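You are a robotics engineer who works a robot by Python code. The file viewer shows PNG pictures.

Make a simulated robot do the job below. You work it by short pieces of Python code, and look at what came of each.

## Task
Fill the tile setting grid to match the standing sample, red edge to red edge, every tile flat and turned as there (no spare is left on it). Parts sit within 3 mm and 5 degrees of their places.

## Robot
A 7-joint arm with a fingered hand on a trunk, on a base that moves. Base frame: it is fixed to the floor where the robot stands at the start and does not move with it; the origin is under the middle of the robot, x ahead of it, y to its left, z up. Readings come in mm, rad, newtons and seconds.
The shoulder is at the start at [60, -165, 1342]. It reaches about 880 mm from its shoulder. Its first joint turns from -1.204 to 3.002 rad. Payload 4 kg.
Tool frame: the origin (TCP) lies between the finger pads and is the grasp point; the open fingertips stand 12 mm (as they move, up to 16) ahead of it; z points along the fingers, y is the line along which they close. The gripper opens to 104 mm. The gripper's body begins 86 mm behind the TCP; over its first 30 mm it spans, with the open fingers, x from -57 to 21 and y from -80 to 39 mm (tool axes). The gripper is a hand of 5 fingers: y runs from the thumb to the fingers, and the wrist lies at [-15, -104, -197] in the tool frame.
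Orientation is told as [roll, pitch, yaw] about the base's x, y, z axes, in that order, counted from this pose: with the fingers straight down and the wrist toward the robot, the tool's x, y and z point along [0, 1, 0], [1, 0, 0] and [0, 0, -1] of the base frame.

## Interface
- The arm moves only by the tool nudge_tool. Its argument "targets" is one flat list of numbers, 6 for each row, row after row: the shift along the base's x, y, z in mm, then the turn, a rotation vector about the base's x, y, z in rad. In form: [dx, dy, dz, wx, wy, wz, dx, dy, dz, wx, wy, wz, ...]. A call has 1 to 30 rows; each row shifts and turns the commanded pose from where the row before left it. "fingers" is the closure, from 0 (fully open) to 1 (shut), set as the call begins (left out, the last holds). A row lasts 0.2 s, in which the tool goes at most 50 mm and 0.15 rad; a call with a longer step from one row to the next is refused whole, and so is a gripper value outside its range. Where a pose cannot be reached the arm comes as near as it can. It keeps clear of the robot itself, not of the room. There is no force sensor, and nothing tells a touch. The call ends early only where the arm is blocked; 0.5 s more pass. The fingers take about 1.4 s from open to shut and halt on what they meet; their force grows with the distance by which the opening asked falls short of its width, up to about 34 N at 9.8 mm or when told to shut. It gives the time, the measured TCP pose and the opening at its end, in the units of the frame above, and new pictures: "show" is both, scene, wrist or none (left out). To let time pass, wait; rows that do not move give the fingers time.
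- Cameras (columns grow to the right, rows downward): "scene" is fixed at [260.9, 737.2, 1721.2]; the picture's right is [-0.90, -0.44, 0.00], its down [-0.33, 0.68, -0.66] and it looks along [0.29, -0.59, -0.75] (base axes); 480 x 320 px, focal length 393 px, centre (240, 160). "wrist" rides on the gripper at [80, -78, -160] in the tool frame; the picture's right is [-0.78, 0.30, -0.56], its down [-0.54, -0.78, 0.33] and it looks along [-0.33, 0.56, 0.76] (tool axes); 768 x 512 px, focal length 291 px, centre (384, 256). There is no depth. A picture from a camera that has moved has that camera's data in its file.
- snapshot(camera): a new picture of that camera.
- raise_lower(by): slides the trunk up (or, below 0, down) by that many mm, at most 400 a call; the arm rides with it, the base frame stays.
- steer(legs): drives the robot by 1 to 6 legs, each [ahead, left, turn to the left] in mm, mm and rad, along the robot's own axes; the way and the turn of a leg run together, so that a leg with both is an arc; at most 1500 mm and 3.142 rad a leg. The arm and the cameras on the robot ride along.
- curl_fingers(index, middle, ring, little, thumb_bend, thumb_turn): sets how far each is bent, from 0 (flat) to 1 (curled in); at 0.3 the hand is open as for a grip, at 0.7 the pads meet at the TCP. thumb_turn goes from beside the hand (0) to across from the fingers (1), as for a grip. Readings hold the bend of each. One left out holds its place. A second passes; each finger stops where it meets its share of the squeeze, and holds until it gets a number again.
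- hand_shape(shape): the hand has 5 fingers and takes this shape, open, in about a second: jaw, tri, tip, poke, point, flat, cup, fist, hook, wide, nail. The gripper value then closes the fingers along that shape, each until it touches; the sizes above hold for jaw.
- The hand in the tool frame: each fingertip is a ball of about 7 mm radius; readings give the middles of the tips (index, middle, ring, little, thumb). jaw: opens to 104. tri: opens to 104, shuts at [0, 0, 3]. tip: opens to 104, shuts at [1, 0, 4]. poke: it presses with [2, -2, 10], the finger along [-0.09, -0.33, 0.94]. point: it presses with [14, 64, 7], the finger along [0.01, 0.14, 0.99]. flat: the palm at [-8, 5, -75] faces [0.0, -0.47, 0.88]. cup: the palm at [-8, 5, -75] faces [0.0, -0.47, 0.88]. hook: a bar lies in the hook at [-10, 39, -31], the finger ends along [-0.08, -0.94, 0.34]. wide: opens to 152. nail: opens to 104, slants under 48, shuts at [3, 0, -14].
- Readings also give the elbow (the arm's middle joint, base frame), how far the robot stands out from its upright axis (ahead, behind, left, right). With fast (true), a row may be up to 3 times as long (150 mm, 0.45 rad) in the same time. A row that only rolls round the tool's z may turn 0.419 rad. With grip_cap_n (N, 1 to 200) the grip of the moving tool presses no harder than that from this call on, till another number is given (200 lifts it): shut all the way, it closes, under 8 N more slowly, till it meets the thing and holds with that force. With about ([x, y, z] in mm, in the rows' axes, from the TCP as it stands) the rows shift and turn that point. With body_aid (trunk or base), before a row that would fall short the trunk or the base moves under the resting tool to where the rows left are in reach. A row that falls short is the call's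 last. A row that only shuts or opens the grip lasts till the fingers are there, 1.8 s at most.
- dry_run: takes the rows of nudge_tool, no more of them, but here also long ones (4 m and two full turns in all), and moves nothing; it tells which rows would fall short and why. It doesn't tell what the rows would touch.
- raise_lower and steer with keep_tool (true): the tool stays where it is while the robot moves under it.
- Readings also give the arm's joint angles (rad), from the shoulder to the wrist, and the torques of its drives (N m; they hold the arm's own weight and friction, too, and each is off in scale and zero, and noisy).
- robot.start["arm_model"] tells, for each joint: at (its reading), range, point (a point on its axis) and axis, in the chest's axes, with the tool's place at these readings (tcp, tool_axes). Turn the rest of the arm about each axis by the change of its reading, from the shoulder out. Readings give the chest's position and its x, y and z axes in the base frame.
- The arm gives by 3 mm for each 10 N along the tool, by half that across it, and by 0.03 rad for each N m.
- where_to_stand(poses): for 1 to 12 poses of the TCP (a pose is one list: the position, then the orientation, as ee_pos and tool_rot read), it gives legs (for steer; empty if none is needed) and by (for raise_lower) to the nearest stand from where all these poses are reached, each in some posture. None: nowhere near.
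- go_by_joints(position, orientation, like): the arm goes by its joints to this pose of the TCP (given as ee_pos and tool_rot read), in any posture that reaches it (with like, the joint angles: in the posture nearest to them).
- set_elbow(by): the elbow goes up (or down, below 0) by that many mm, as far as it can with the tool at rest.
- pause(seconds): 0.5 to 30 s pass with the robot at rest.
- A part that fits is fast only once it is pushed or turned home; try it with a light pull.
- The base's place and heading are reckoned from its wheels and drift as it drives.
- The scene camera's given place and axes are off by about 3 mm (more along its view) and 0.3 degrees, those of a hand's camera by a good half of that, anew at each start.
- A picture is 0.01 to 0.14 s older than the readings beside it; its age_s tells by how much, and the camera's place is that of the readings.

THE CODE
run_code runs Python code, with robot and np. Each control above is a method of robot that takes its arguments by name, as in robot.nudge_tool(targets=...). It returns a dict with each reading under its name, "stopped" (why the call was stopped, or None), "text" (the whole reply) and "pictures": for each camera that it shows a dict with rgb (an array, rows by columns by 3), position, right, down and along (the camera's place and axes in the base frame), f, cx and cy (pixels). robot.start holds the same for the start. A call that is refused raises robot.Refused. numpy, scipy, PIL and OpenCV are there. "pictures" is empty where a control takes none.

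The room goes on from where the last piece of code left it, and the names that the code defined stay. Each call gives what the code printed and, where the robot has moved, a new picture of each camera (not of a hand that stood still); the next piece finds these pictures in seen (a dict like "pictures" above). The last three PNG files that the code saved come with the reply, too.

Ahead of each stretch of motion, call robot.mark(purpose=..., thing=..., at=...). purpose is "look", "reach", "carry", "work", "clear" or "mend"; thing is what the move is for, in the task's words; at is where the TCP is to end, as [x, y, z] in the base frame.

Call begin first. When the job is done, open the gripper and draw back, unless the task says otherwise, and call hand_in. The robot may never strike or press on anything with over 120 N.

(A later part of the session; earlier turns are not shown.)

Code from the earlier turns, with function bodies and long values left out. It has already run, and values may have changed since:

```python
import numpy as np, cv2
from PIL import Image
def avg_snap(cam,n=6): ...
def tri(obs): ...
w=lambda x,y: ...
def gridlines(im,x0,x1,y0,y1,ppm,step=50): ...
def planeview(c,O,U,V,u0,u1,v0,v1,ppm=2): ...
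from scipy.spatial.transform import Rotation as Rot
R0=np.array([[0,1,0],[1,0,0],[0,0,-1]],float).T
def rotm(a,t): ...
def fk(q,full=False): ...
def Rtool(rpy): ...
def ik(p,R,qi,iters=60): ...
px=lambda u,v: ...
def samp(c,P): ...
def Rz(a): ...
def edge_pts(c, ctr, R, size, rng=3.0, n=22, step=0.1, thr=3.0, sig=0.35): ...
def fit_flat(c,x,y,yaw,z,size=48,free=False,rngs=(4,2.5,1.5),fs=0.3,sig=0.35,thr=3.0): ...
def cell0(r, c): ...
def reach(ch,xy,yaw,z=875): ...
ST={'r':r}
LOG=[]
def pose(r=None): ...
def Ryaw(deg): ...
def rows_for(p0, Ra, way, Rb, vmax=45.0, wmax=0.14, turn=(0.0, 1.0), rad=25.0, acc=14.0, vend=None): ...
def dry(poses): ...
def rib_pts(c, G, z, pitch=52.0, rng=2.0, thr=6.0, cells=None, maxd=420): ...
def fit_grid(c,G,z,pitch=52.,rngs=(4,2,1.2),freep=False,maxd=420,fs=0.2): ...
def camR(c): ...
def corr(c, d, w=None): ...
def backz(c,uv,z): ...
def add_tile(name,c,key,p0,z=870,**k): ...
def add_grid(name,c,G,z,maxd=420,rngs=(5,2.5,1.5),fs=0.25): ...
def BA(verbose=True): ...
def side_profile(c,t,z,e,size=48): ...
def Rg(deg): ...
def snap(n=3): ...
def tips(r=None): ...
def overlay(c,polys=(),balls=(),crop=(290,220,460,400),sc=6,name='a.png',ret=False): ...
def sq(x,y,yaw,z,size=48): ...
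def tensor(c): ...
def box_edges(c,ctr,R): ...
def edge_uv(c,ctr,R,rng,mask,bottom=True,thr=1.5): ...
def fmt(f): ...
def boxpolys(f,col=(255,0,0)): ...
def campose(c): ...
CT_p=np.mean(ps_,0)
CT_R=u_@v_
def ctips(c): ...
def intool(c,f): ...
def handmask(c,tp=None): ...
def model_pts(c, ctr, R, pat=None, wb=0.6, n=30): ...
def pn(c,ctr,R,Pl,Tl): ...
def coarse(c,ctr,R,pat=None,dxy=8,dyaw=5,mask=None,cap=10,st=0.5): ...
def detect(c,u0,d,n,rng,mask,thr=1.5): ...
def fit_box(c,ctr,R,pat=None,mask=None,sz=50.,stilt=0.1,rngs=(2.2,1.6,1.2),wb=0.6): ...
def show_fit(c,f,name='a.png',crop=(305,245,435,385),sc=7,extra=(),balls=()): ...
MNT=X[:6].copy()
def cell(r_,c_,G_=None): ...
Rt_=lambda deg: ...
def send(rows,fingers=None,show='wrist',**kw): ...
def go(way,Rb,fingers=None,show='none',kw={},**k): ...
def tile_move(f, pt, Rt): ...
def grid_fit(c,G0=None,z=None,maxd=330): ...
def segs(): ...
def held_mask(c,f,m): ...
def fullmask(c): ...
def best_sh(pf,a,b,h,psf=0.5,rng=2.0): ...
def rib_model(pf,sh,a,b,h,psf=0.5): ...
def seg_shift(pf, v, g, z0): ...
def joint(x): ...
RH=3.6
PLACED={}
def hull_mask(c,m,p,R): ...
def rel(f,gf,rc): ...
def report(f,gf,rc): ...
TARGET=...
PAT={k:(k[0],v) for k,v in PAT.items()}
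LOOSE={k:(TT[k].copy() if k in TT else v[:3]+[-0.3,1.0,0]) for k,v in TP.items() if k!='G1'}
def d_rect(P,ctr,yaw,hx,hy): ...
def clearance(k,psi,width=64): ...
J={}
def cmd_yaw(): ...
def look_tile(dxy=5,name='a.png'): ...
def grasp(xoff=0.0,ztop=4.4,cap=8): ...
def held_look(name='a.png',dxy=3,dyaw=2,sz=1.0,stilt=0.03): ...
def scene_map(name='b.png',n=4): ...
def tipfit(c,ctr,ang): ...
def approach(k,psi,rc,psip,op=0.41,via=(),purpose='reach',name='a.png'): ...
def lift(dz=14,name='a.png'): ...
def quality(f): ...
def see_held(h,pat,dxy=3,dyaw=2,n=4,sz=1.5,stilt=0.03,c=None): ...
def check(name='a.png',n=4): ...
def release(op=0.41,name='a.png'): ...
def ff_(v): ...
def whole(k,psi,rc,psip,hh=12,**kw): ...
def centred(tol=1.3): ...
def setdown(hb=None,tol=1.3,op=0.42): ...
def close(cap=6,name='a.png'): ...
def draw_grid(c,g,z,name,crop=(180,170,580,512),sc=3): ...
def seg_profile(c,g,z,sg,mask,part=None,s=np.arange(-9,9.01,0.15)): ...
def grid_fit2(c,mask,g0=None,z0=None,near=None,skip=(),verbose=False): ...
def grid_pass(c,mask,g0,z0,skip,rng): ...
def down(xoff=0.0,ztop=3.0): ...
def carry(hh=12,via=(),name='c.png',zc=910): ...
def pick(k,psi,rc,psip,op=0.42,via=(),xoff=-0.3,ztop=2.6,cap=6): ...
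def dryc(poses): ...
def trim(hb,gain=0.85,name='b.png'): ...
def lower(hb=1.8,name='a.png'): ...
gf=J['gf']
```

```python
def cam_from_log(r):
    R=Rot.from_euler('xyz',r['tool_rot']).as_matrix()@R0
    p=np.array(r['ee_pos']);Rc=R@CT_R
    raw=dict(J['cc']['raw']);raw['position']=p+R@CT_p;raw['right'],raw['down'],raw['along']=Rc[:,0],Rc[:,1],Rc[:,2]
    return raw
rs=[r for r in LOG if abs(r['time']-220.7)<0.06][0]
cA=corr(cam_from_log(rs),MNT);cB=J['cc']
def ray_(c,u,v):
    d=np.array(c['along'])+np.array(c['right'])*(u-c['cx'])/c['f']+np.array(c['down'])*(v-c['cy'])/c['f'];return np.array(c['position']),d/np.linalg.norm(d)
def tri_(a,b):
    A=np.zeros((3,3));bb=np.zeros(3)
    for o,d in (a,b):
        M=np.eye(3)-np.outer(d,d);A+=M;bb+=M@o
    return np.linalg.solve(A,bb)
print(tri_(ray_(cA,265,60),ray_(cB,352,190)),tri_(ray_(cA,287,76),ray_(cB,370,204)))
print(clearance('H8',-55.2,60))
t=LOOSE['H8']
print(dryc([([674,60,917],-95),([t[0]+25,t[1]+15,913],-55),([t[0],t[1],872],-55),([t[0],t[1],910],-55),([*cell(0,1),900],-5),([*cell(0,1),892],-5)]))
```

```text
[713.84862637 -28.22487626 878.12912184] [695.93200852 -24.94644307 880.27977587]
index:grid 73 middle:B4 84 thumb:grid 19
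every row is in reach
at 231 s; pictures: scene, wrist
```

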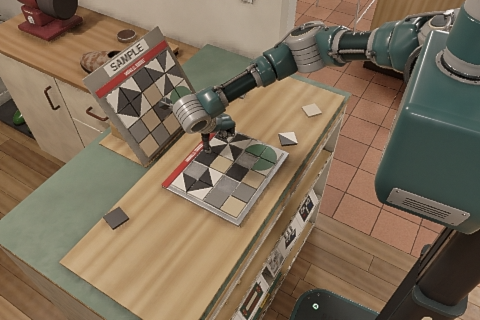

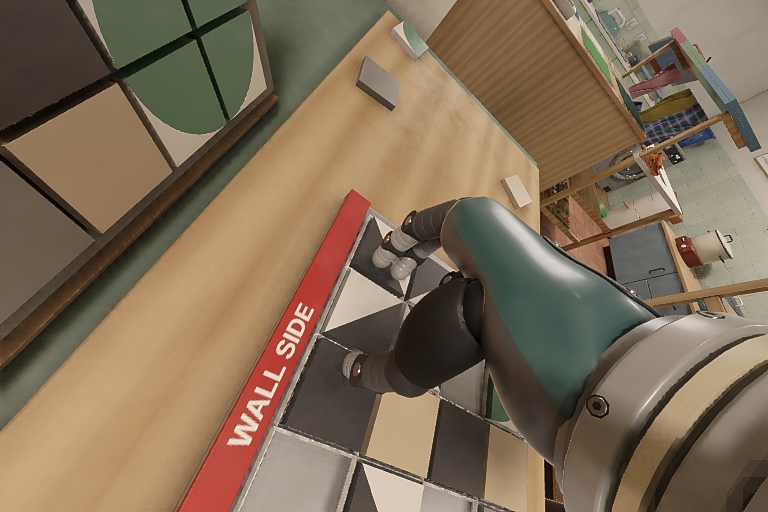

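```python
pick('H8',-55,(0,1),-5)
```

```text
H8 psi -55.2 q 1 index:grid 73 middle:B4 84 thumb:grid 19
 t 233.6 rows 9 at [496.2 -71.3 895.3] meas-cmd [-0.5 -0.6  1.3] [ 0.01  0.08 -0.  ] w 61.5
  score 0.67 p [499.43 -68.75 868.08] yaw 34.08 tilt [-0.  0.] n [17, 18, 24, 30, 50, 29] med 0.09 sd [0.07 0.18 0.31] moved [2.7 2. ] in tool [ 2.7 -1.3 26.6]
  z by picture 869.98
 t 234.8 rows 4 at [497.3 -69.1 873.4] meas-cmd [-0.9 -0.5  2.3] [0.14 0.3  0.23] w 61.6
  down: score 0.62 in tool [ 0.6  -0.29  3.72] [16, 20, 11, 30, 50, 30] sd [0.07 0.19 0.29] cmd z 871.10
 t 235.5 rows 1 at [497.5 -69.  873.5] meas-cmd [-0.7 -0.4  2.4] [0.23 0.37 0.34] w 49.3
  tips [[8.7, 30.6, 3.8], [-8.7, 31.0, 4.5], [-25.4, -7.0, -55.2], [-37.5, -8.3, -61.6], [-0.2, -34.1, 3.1]] [0.52, 0.52, 0.95, 0.96, 0.49, 1.0]
 t 236.4 rows 2 at [497.6 -69.3 873.6] meas-cmd [-0.6 -0.7  2.5] [0.12 0.22 0.34] w 41.1
  tips [[8.6, 25.4, 5.3], [-9.2, 25.4, 3.9], [-25.2, -7.0, -59.3], [-36.1, -7.6, -65.6], [-0.2, -33.1, 3.7]] [0.55, 0.55, 0.97, 0.98, 0.52, 1.0]
  gripped p [495.28 -66.07 868.66] yaw 34.58 tilt [0. 0.] n [24, 9, 8, 8, 40, 25] med 0.11 sd [0.08 0.24 0.37] in tool [-0.   -4.19  3.9 ]
at 236 s; pictures: scene, wrist, a.png, b.png
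```

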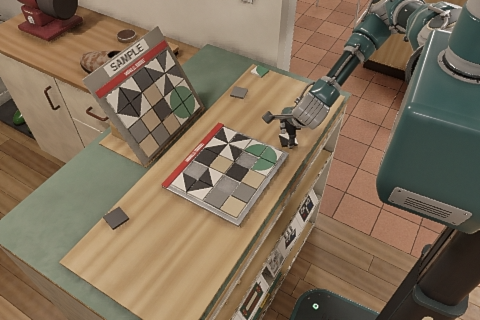

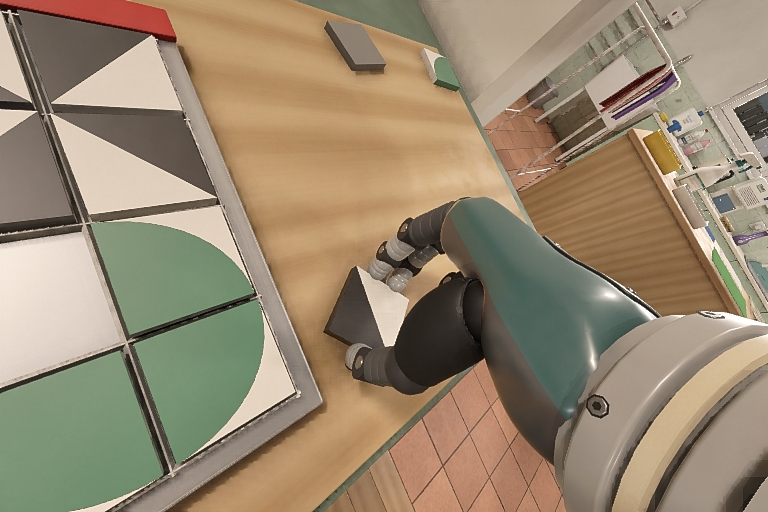

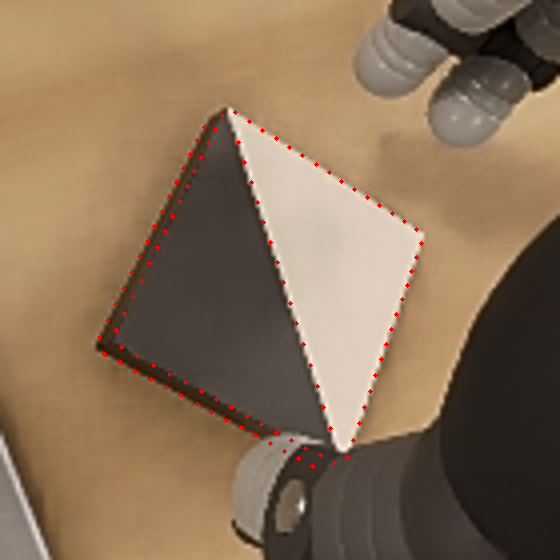

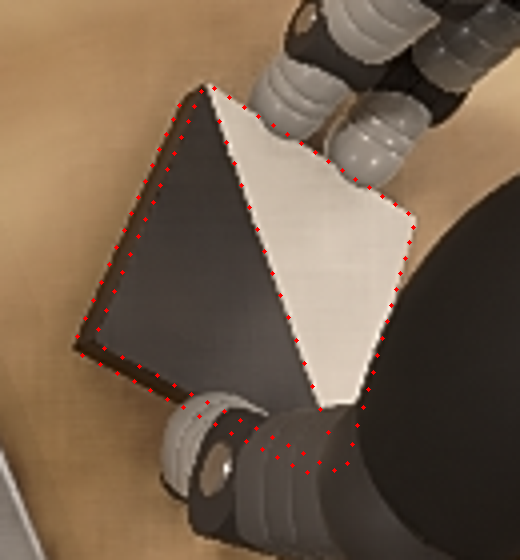

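```python
carry(hh=15,name='c.png')
```

```text
t 240.4 rows 17 at [685.6 164.7 900.1] meas-cmd [-0.5 -0.  -0.3] [-0.02  0.2  -0.03] w 39.6
  grid [598.45 121.73] -5.03 z 877.35 n (0, 4, 30, 34) sd [0.14 0.14 0.23] | tile off [-0.46 -1.04] above floor 14.17 yaw -0.29 tilt [-1. -0.] n [26, 9, 5, 9, 40, 25] med 0.14 sd [0.25 0.25 0.56]
  in tool [ 0.56 -4.8   4.45] change [ 0.56 -0.61  0.54]
at 240 s; pictures: scene, wrist, c.png
```

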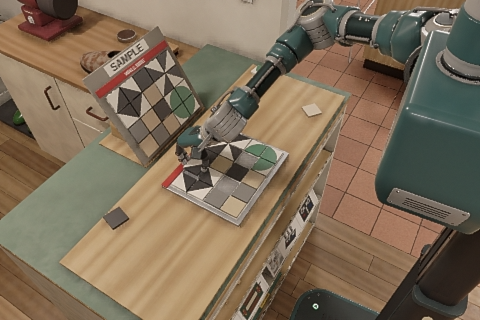

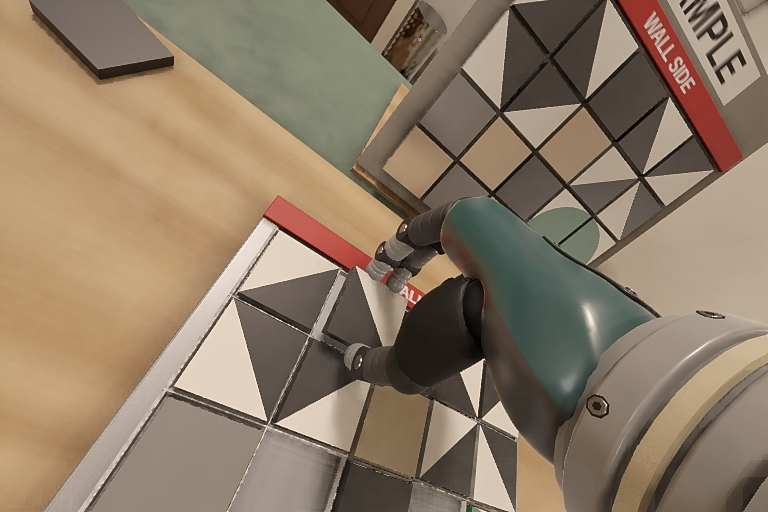

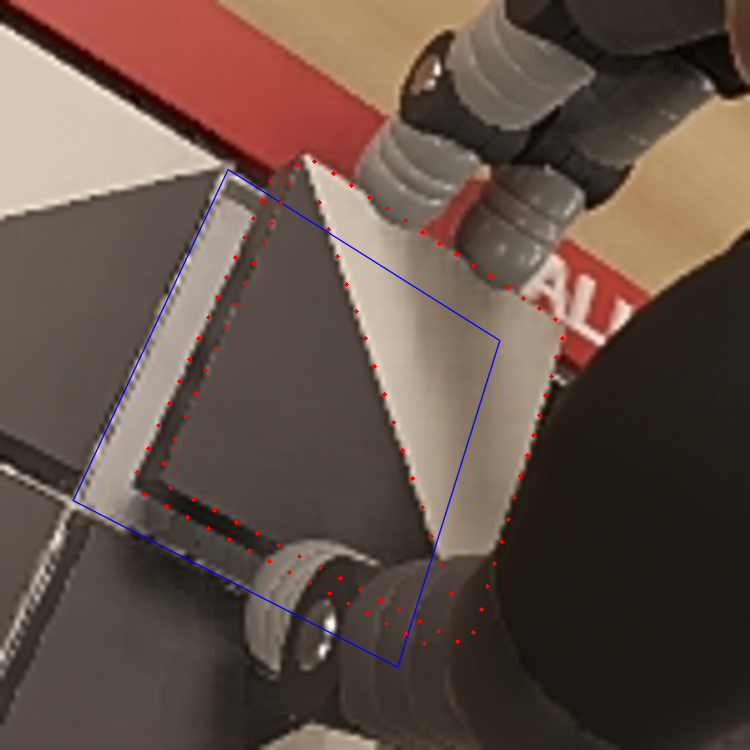

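```python
lower(7.6,name='b.png');print(centred(0.9))
```

```text
delta [ 0.56  1.02 -6.57] [-0.    0.    0.29]
 t 242.2 rows 3 at [684.9 165.6 894.7] meas-cmd [-1.8 -0.1  0.8] [0.03 0.14 0.14] w 39.6
  grid [597.86 120.91] -5.02 z 878.15 n (0, 4, 30, 34) sd [0.14 0.15 0.22] | tile off [0.73 0.33] above floor 7.68 yaw 0.37 tilt [-1.  -0.2] n [29, 9, 2, 10, 40, 25] med 0.12 sd [0.2  0.19 0.44]
  in tool [ 0.52 -4.66  4.64] change [-0.04  0.14  0.19]
True
at 242 s; pictures: scene, wrist, b.png
```

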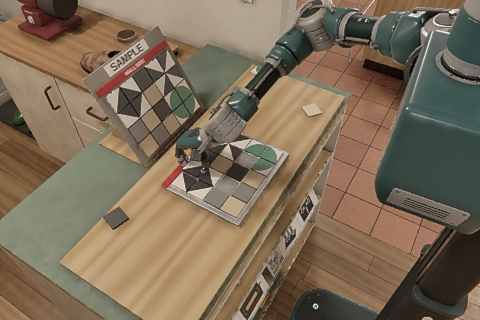

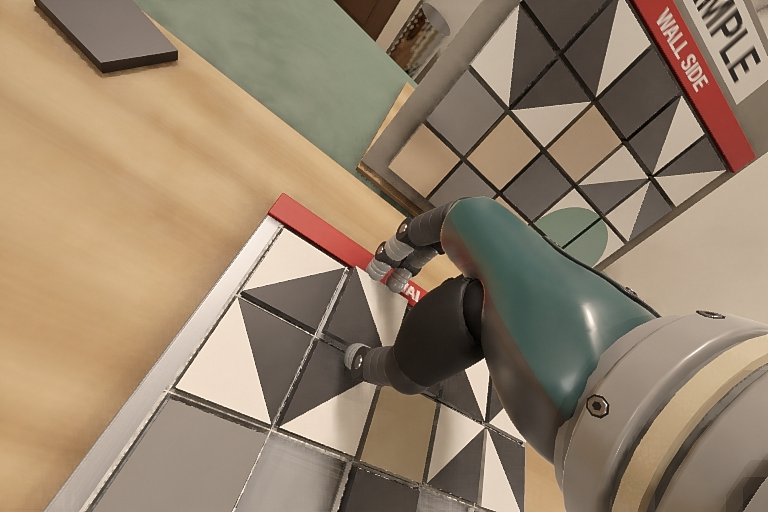

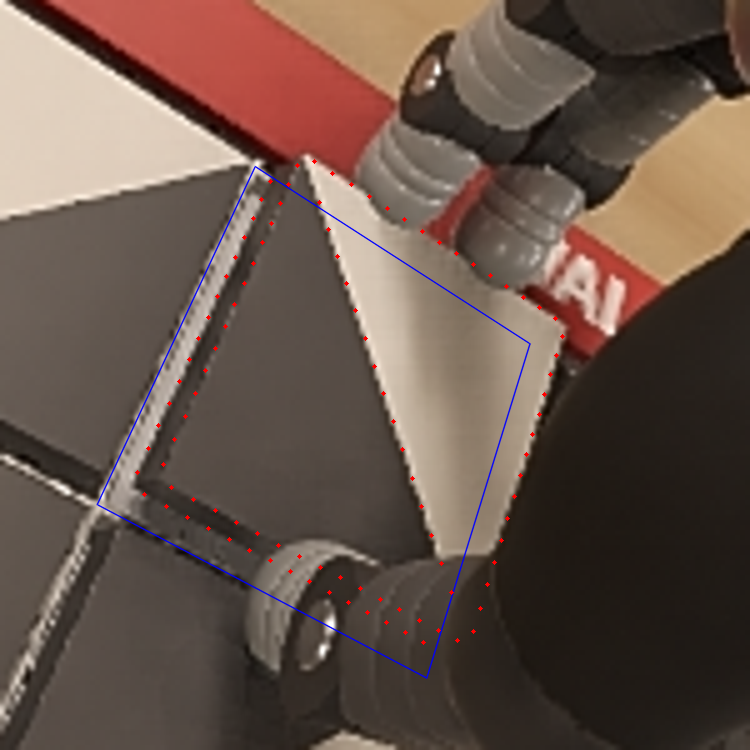

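```python
release(0.39,'c.png')
```

```text
t 243.7 rows 1 at [684.6 165.1 894.2] meas-cmd [-2.1 -0.6  0.3] [0.15 0.13 0.14] w 63.9
  tips [[7.7, 39.1, 3.9], [-7.4, 38.7, 4.3], [0.0, -40.6, 2.3]]
  seated fit: off [-0.6   0.14] yaw -0.52 med 0.25 [28, 13, 3, 30, 0, 28] [-0.19, -0.32, -0.13, 0.02, None, -0.27] grid n (0, 4, 28, 32)
at 244 s; pictures: scene, wrist, c.png
```

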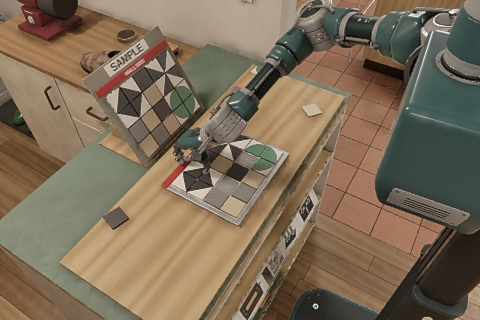

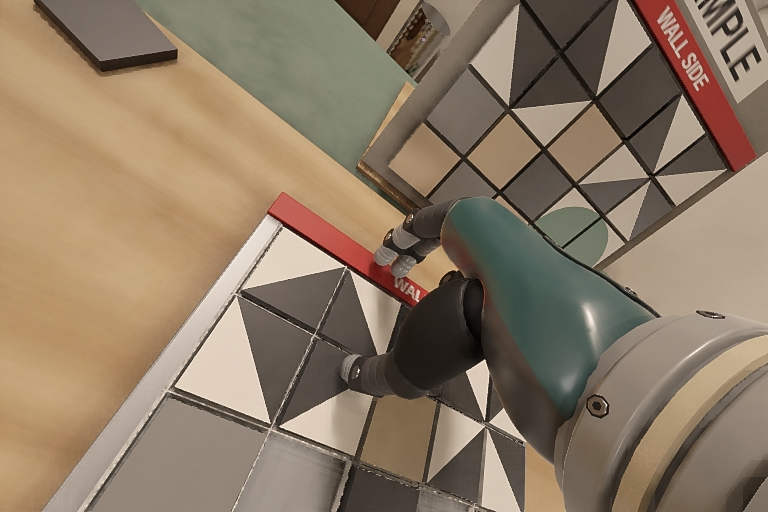

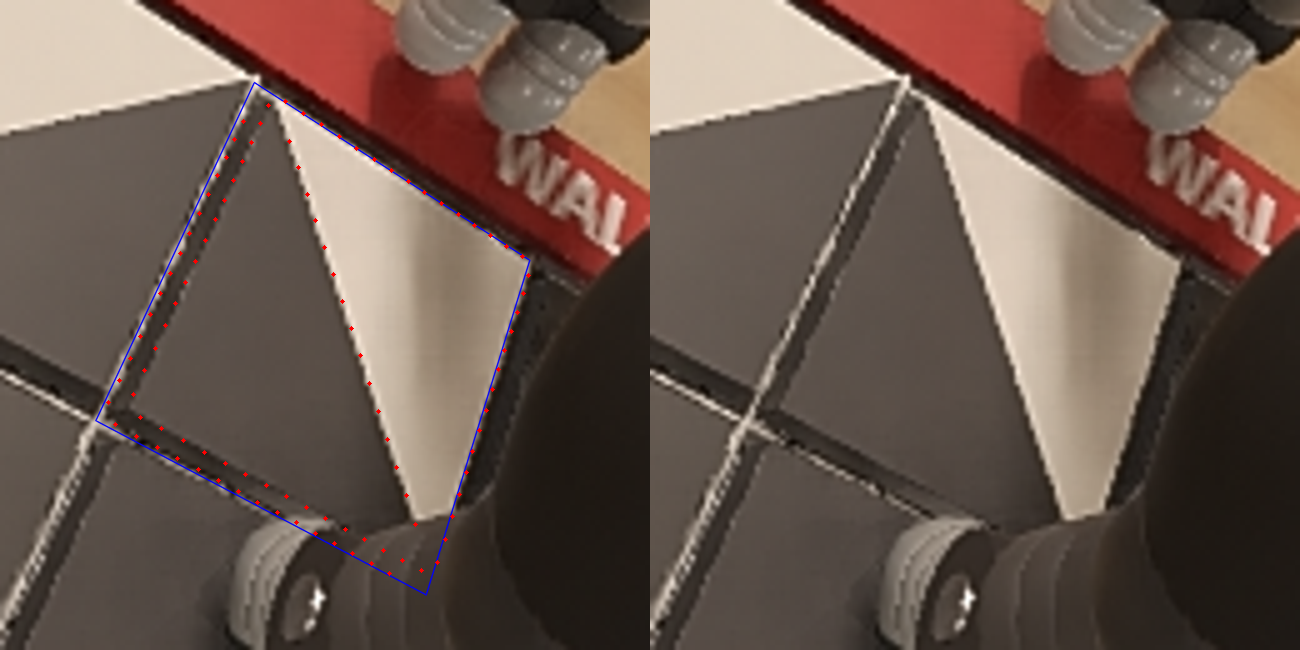

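```python
def freefit(c,rc,gf,q=None,pat=None):
    q=PLACED[rc]['q'];pat=PLACED[rc]['pat'];m=handmask(c,ctips(c));xy=cell(*rc,gf['g'])
    p0=np.r_[xy,gf['zf'](xy)-RH+8];R_=Rz(gf['g'][2]+q*np.pi/2)
    ff=fit_box(c,p0,R_,pat,m,sz=2,stilt=0.05,wb=0,rngs=(1.8,1.3,1.2));d,h,dy=rel(ff,gf,rc)
    print(rc,'off',d.round(2),'h %.2f yaw %.2f'%(h,dy),'tilt',np.round(ff['tilt'],1),'med %.2f'%ff['med'],ff['n'],'sd',ff['sd'][:3].round(2),np.degrees(ff['sd'][3:]).round(1));return ff
for rc_ in [(0,1),(0,0),(1,0),(1,1)]: freefit(J['cc'],rc_,J['gfc'])
c=snap(8)
overlay(c,crop=(290,250,420,380),sc=8,name='a.png')
```

```text
(0, 1) off [ 0.58 -0.67] h -2.23 yaw -0.20 tilt [-0.9 -0. ] med 0.16 [29, 15, 4, 30, 0, 28] sd [0.32 0.34 0.79] [0.5 0.5 0.2]
(0, 0) off [-1.8  -0.01] h 3.70 yaw 0.19 tilt [ 3.2 -0.3] med 0.09 [22, 30, 21, 30, 0, 30] sd [0.15 0.07 0.36] [0.6 0.3 0.2]
(1, 0) off [ 0.77 -0.08] h 0.84 yaw 0.13 tilt [-5.1  0.9] med 0.19 [29, 30, 30, 18, 0, 29] sd [0.05 0.04 0.22] [0.6 0.9 0.1]
(1, 1) off [0.22 0.66] h 1.77 yaw -0.10 tilt [-0.  -1.8] med 0.07 [12, 30, 30, 21, 0, 20] sd [0.04 0.15 0.34] [0.4 0.6 0.2]
at 244 s; pictures: a.png
```

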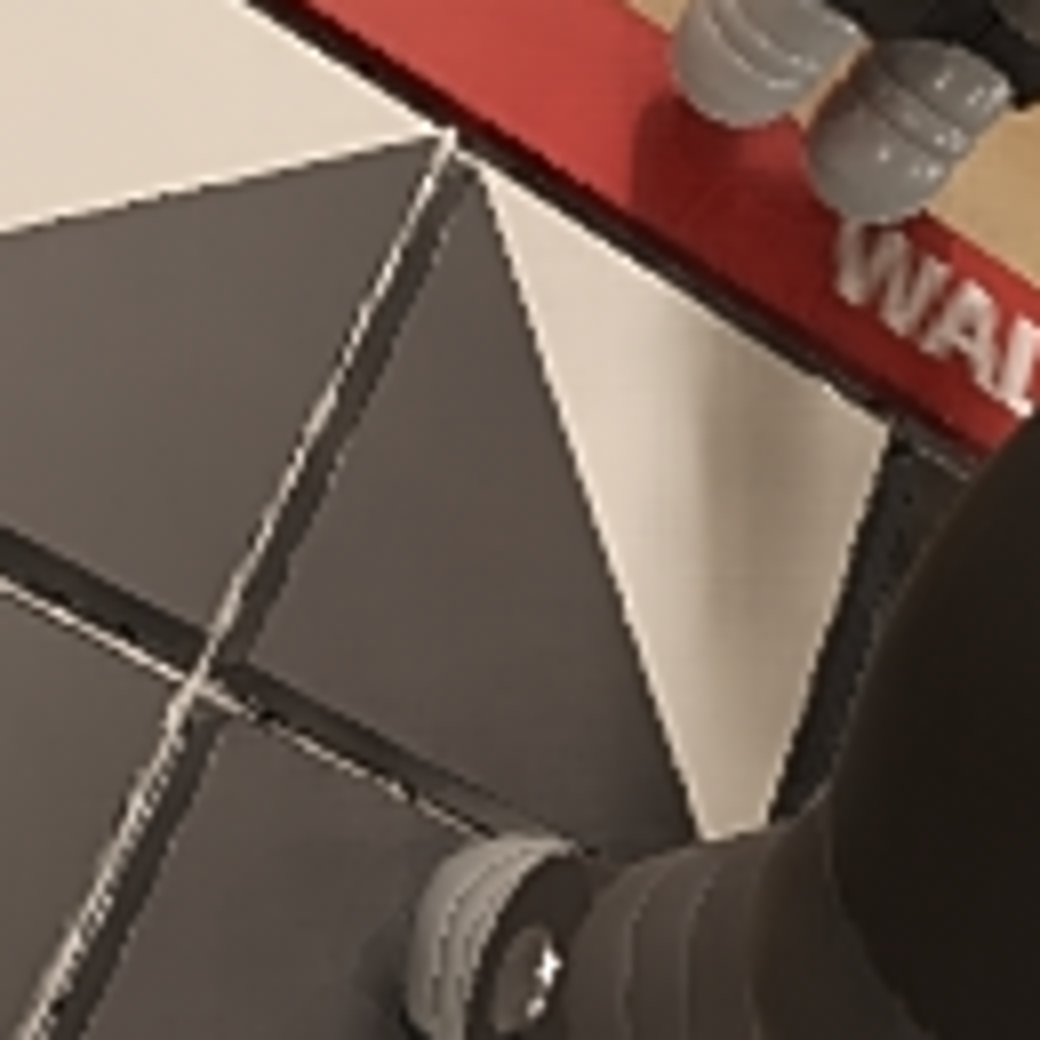

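```python
t=LOOSE['B4']
d_=dryc([([686,165,918],-5),([t[0]+15,t[1]+25,913],-42.5),([t[0],t[1],872],-42.5),([t[0],t[1],910],-42.5),([*cell(2,1),900],-5),([*cell(2,1),892],-5)]);print(d_)
assert 'every row is in reach' in d_
pick('B4',-42,(2,1),-5)
```

```text
every row is in reach

B4 psi -42.5 q 0 index:G2 190 middle:G2 197 thumb:grid 180
 t 247.5 rows 14 at [ 473.6 -225.   893.8] meas-cmd [-1.9 -1.1 -0.2] [ 0.   -0.    0.23] w 60.4
  score 0.59 p [ 476.25 -220.72  868.95] yaw -42.20 tilt [-0.  0.] n [30, 30, 20, 26, 42, 0] med 0.05 sd [0.06 0.17 0.29] moved [0.7 3.2] in tool [ 4.  -0.  24.1]
  z by picture 872.53
 t 248.7 rows 4 at [ 477.1 -222.7  871. ] meas-cmd [-0.9 -1.2 -1.3] [ 0.03  0.28 -0.08] w 60.5
  down: score 0.53 in tool [ 0.39 -0.41  3.24] [30, 30, 20, 11, 36, 0] sd [0.06 0.19 0.3 ] cmd z 872.26
 t 249.4 rows 1 at [ 476.7 -222.7  872.5] meas-cmd [-1.3 -1.2  0.2] [ 0.15  0.25 -0.08] w 49.3
  tips [[7.2, 29.2, 3.9], [-9.2, 31.2, 3.8], [-24.8, -6.7, -56.2], [-35.7, -8.4, -61.6], [0.3, -33.8, 3.1]] [0.53, 0.51, 0.95, 0.96, 0.5, 1.0]
 t 250.3 rows 2 at [ 476.3 -222.6  872.2] meas-cmd [-1.7 -1.1 -0.1] [ 0.23  0.34 -0.03] w 43.3
  tips [[8.7, 25.9, 4.2], [-7.6, 25.9, 3.6], [-25.1, -7.8, -57.8], [-35.9, -9.0, -63.6], [-0.3, -33.0, 3.3]] [0.56, 0.55, 0.97, 0.98, 0.53, 1.0]
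  gripped p [ 472.26 -218.24  869.05] yaw -41.22 tilt [0.  0.1] n [10, 30, 8, 7, 29, 0] med 0.07 sd [0.08 0.25 0.41] in tool [-0.27 -4.12  3.16]
at 250 s; pictures: scene, wrist, a.png, b.png
```

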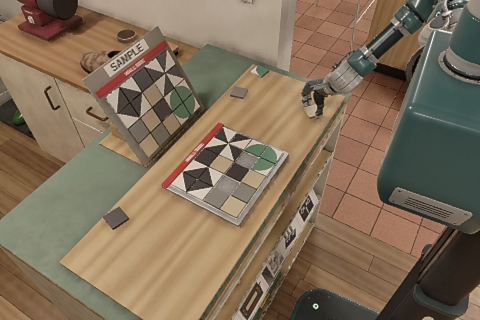

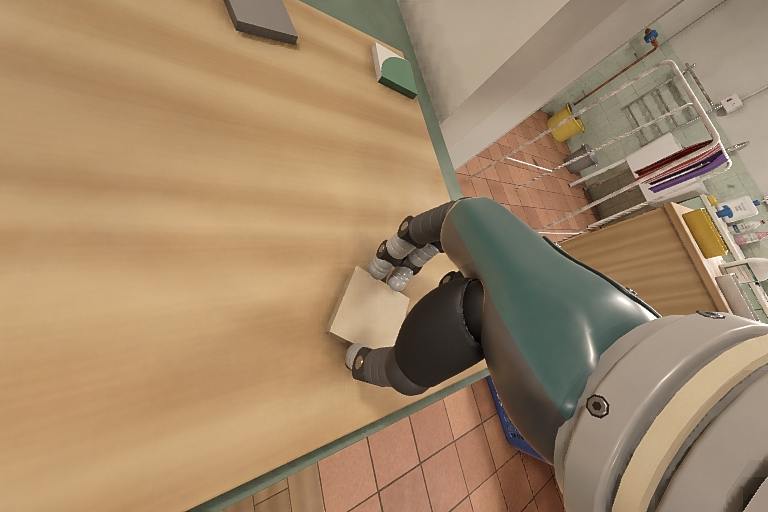

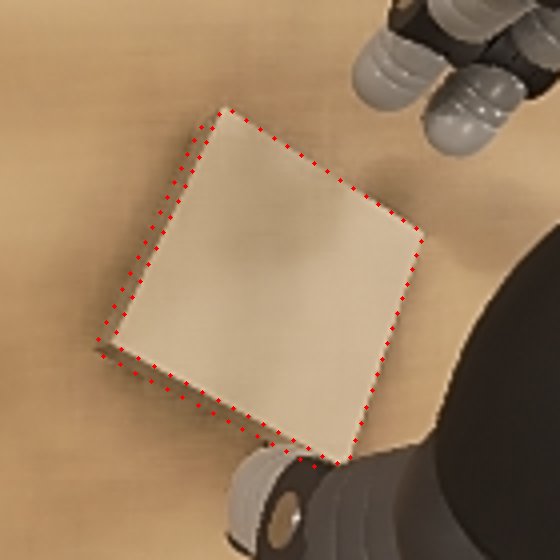

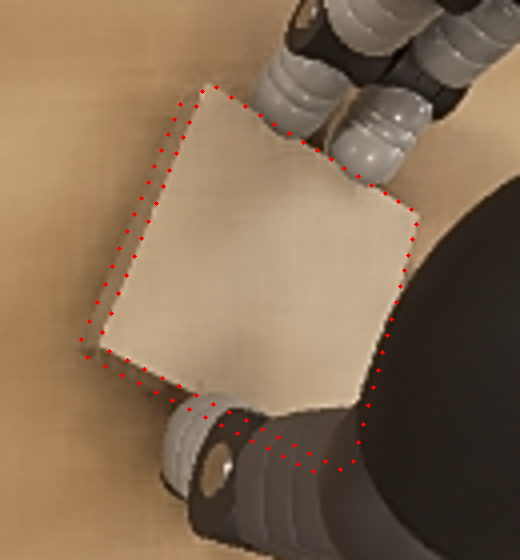

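```python
carry(hh=15,name='c.png')
```

```text
t 255.4 rows 20 at [580.  172.1 899.2] meas-cmd [-2.5 -1.8 -0.5] [ 0.23 -0.25  0.26] w 41.3
  grid [598.42 121.63] -4.91 z 876.30 n (0, 7, 34, 43) sd [0.12 0.12 0.16] | tile off [ 0.2  -2.51] above floor 14.19 yaw 0.90 tilt [0.4 1.5] n [10, 30, 9, 4, 39, 0] med 0.06 sd [0.27 0.29 0.69]
  in tool [-0.75 -4.4   3.46] change [-0.47 -0.29  0.3 ]
at 255 s; pictures: scene, wrist, c.png
```

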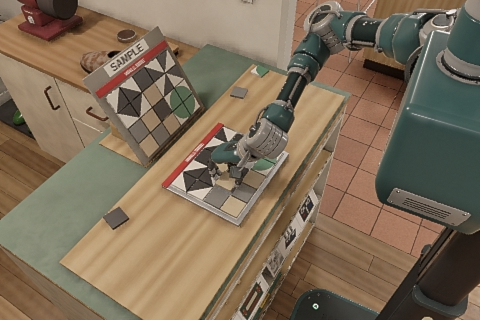

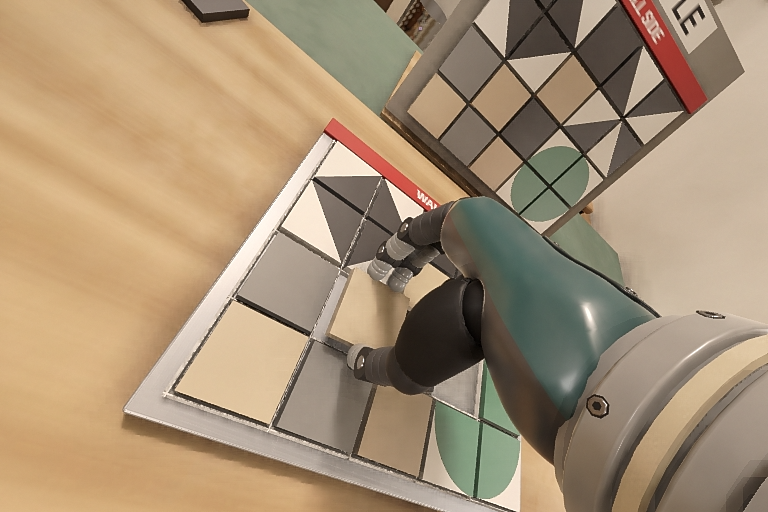

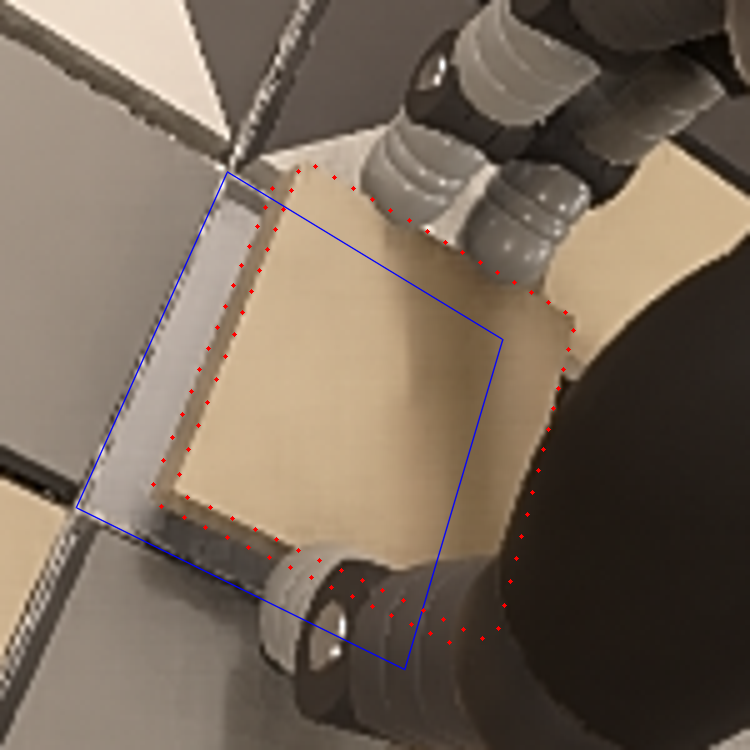

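```python
lower(8.3,name='b.png');print(centred(0.9))
```

```text
delta [ 0.02  2.45 -5.89] [ 0.   -0.   -0.91]
 t 256.3 rows 3 at [580.9 174.7 892.3] meas-cmd [-1.6 -1.6 -1.5] [ 0.25 -0.02  0.37] w 41.2
  grid [597.44 120.94] -4.99 z 876.12 n (0, 7, 35, 43) sd [0.12 0.12 0.15] | tile off [-0.36  0.55] above floor 8.46 yaw -0.86 tilt [0.5 1.5] n [11, 30, 8, 2, 40, 0] med 0.07 sd [0.21 0.21 0.51]
  in tool [-0.28 -4.32  3.67] change [0.47 0.08 0.22]
True
at 256 s; pictures: scene, wrist, b.png
```

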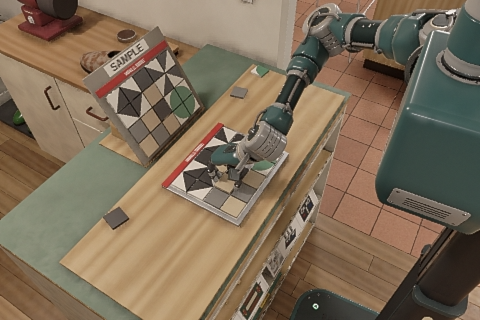

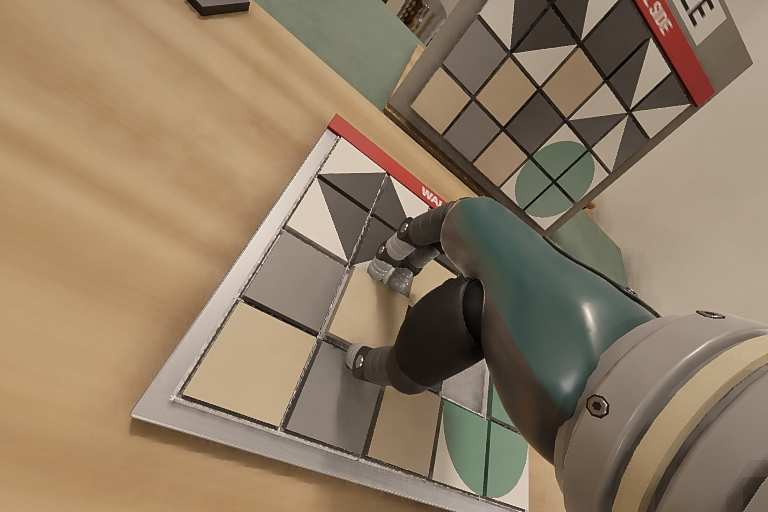

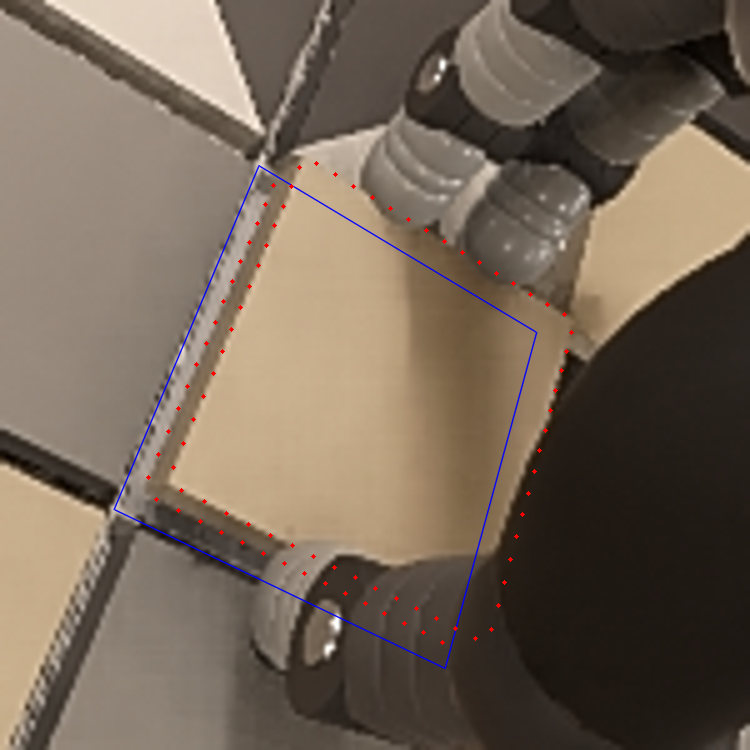

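```python
release(0.39,'c.png')
```

```text
t 257.8 rows 1 at [581.  174.5 892.6] meas-cmd [-1.5 -1.8 -1.2] [0.14 0.05 0.31] w 65.3
  tips [[9.1, 38.7, 4.2], [-8.7, 38.6, 4.3], [-0.4, -40.1, 3.4]]
  seated fit: off [-0.12  0.03] yaw -0.33 med 0.04 [30, 30, 16, 3, 0, 0] [-0.03, -0.0, -0.03, -0.02, None, None] grid n (0, 7, 35, 44)
at 258 s; pictures: scene, wrist, c.png
```

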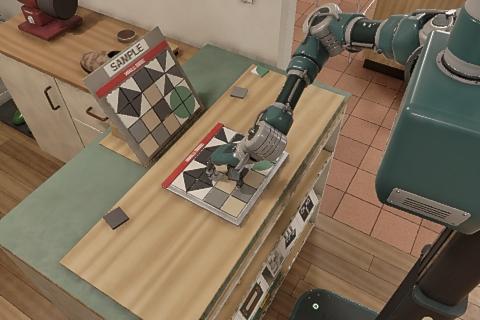

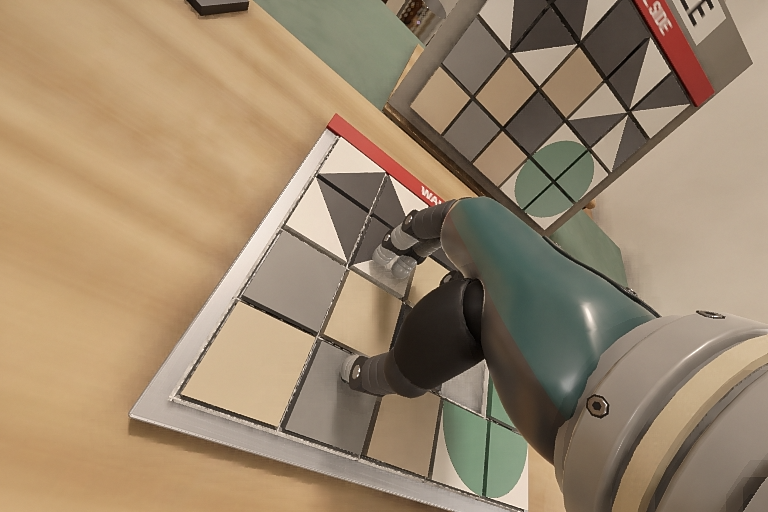

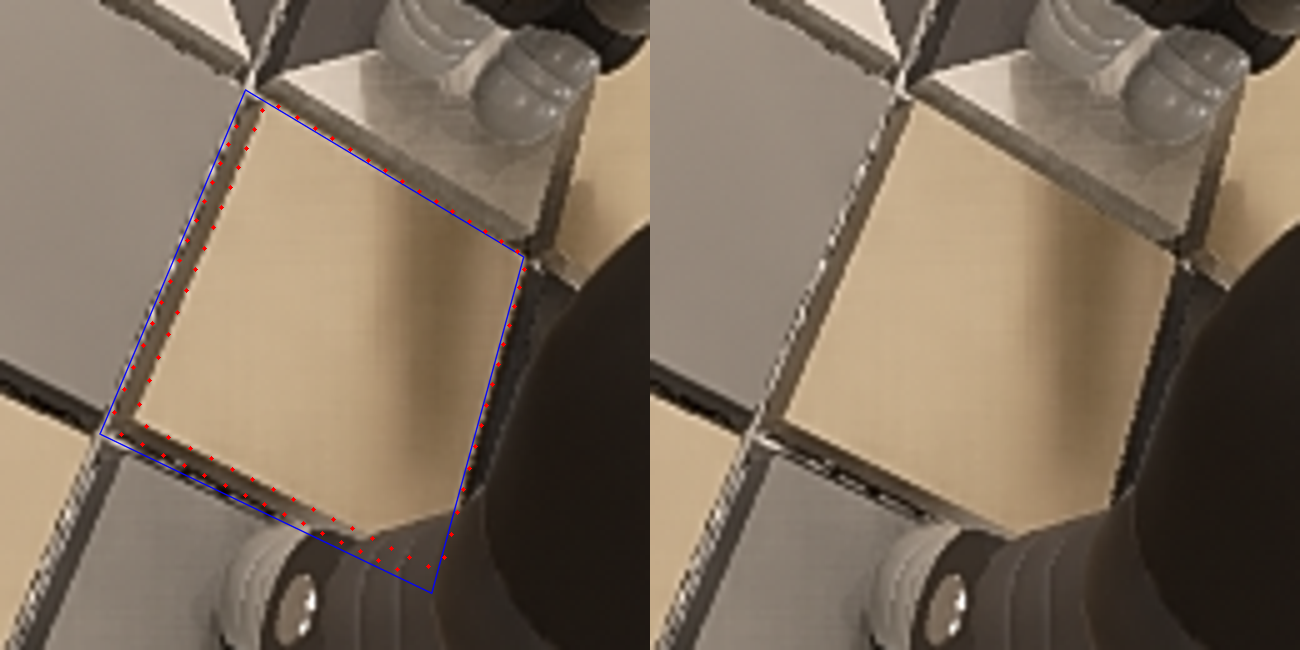

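```python
t=LOOSE['G2'];print(PAT['G2'],TARGET[(2,3)])
d_=dryc([([582,176,918],-5),([t[0]-8,t[1]+28,913],-11),([t[0],t[1],872],-11),([t[0],t[1],910],-11),([*cell(2,3),900],-5),([*cell(2,3),892],-5)]);print(d_)
assert 'every row is in reach' in d_
approach('G2',-11,(2,3),-5,op=0.42,name='a.png')
overlay(J['c'],crop=(260,200,480,420),sc=4,name='b.png')
```

```text
('G', (-1, -1)) ('G', (-1, -1))
every row is in reach

G2 psi -11.1 q 0 index:Y2 108 middle:Y2 125 thumb:Y2 100
 t 262.4 rows 16 at [ 712.  -341.8  893.1] meas-cmd [-0.4 -0.8 -0.9] [0.07 0.05 0.24] w 60.4
  score 0.68 p [ 712.63 -338.67  869.79] yaw -11.90 tilt [-0. -0.] n [30, 25, 20, 20, 48, 30] med 0.07 sd [0.12 0.13 0.3 ] moved [0.2 2.3] in tool [ 2.5  0.1 24.5]
at 262 s; pictures: scene, wrist, a.png, b.png
```

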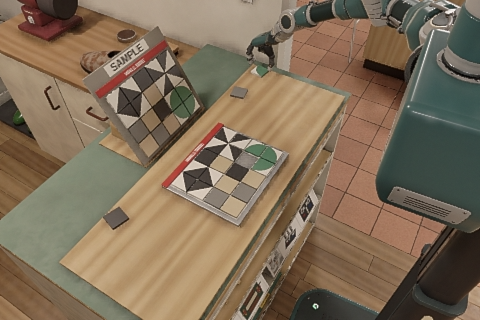

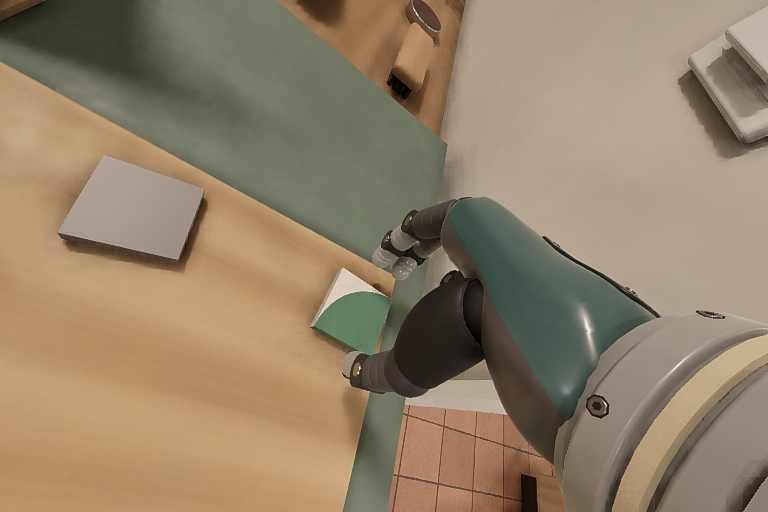

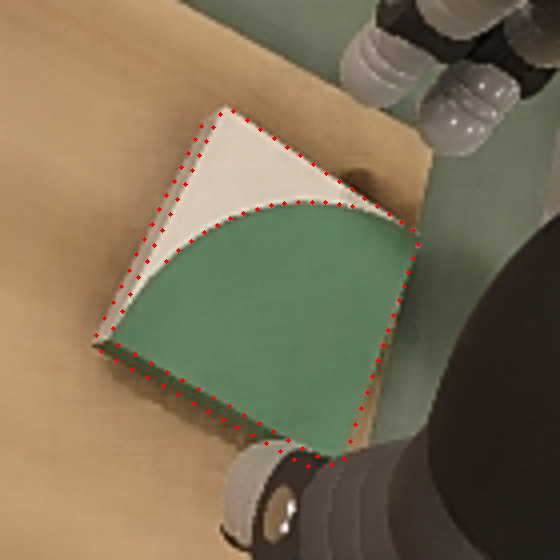

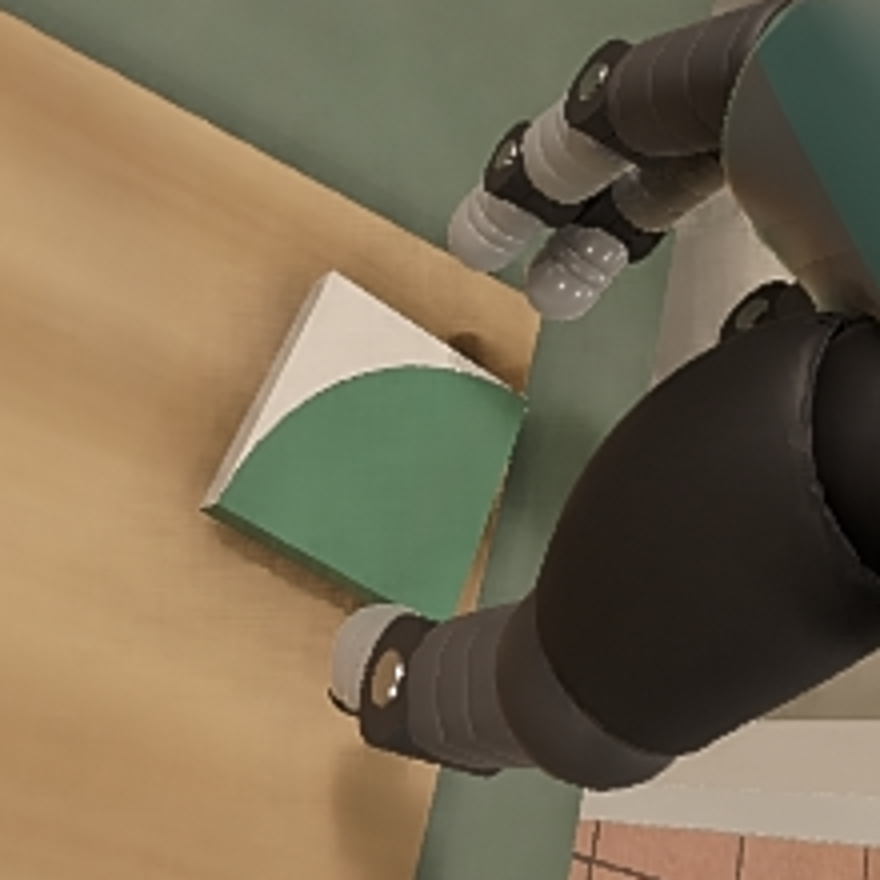

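```python
c=snap(8)
overlay(c,crop=(345,255,405,315),sc=14,name='a.png')
s_,_=avg_snap('scene',8)
Image.fromarray(np.uint8(np.clip(s_['rgb'],0,255))).crop((230,40,300,100)).resize((980,840),Image.LANCZOS).save('b.png')
o_,d_=ray_(c,376.5,286);print(o_+d_*(861-o_[2])/d_[2])
p_,R_=campose(c);print([(p_+R_@np.array(x)).round(0) for x in ST['r']['fingertips']])
```

```text
[ 741.52741305 -355.59856569  861.        ]
[array([ 750., -339.,  891.]), array([ 747., -356.,  890.]), array([ 700., -364.,  950.]), array([ 698., -375.,  957.]), array([ 674., -334.,  891.])]
at 262 s; pictures: a.png, b.png
```

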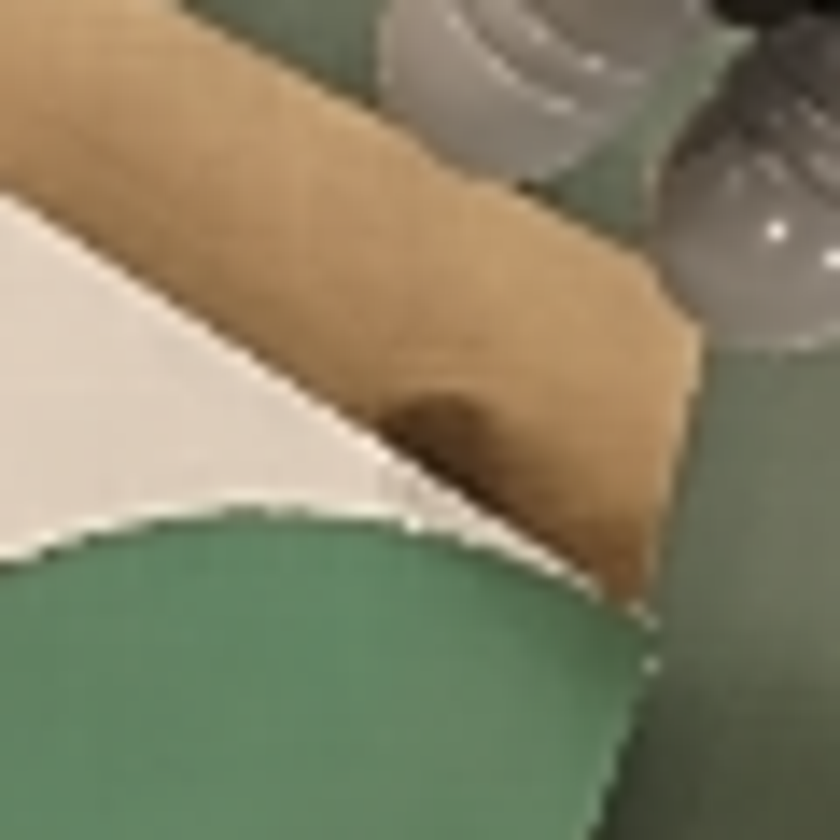

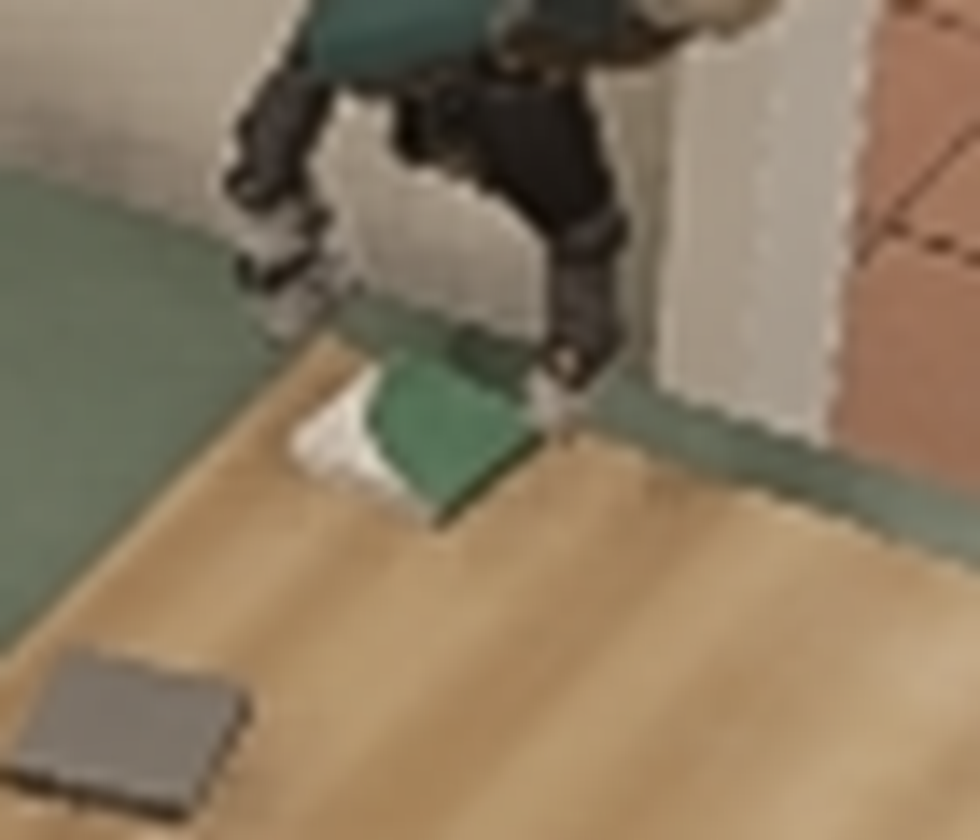

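```python
down(-0.3,2.6);close(cap=6,name='b.png')
print(ST['r']['width'],J['h'][0])
```

```text
z by picture 872.06
 t 263.5 rows 4 at [ 712.1 -340.4  872.4] meas-cmd [-1.  -1.5  0.4] [0.1  0.21 0.38] w 60.3
  down: score 0.66 in tool [1.52 0.07 3.22] [30, 25, 22, 13, 38, 30] sd [0.12 0.14 0.28] cmd z 872.03
 t 264.4 rows 1 at [ 712.1 -339.9  872.6] meas-cmd [-1.  -1.   0.6] [0.21 0.19 0.39] w 43.9
  tips [[9.0, 25.4, 4.1], [-9.0, 27.0, 3.5], [-24.9, -7.7, -55.2], [-35.8, -8.0, -62.2], [-0.6, -34.2, 3.3]] [0.55, 0.55, 0.95, 0.96, 0.51, 1.0]
  gripped p [ 709.23 -338.26  868.83] yaw -12.06 tilt [0.1 0. ] n [10, 25, 11, 7, 37, 29] med 0.08 sd [0.16 0.18 0.39] in tool [ 1.35 -3.92  3.15]
43.9 [ 1.35040645 -3.92312314  3.14875748]
at 264 s; pictures: scene, wrist, b.png
```

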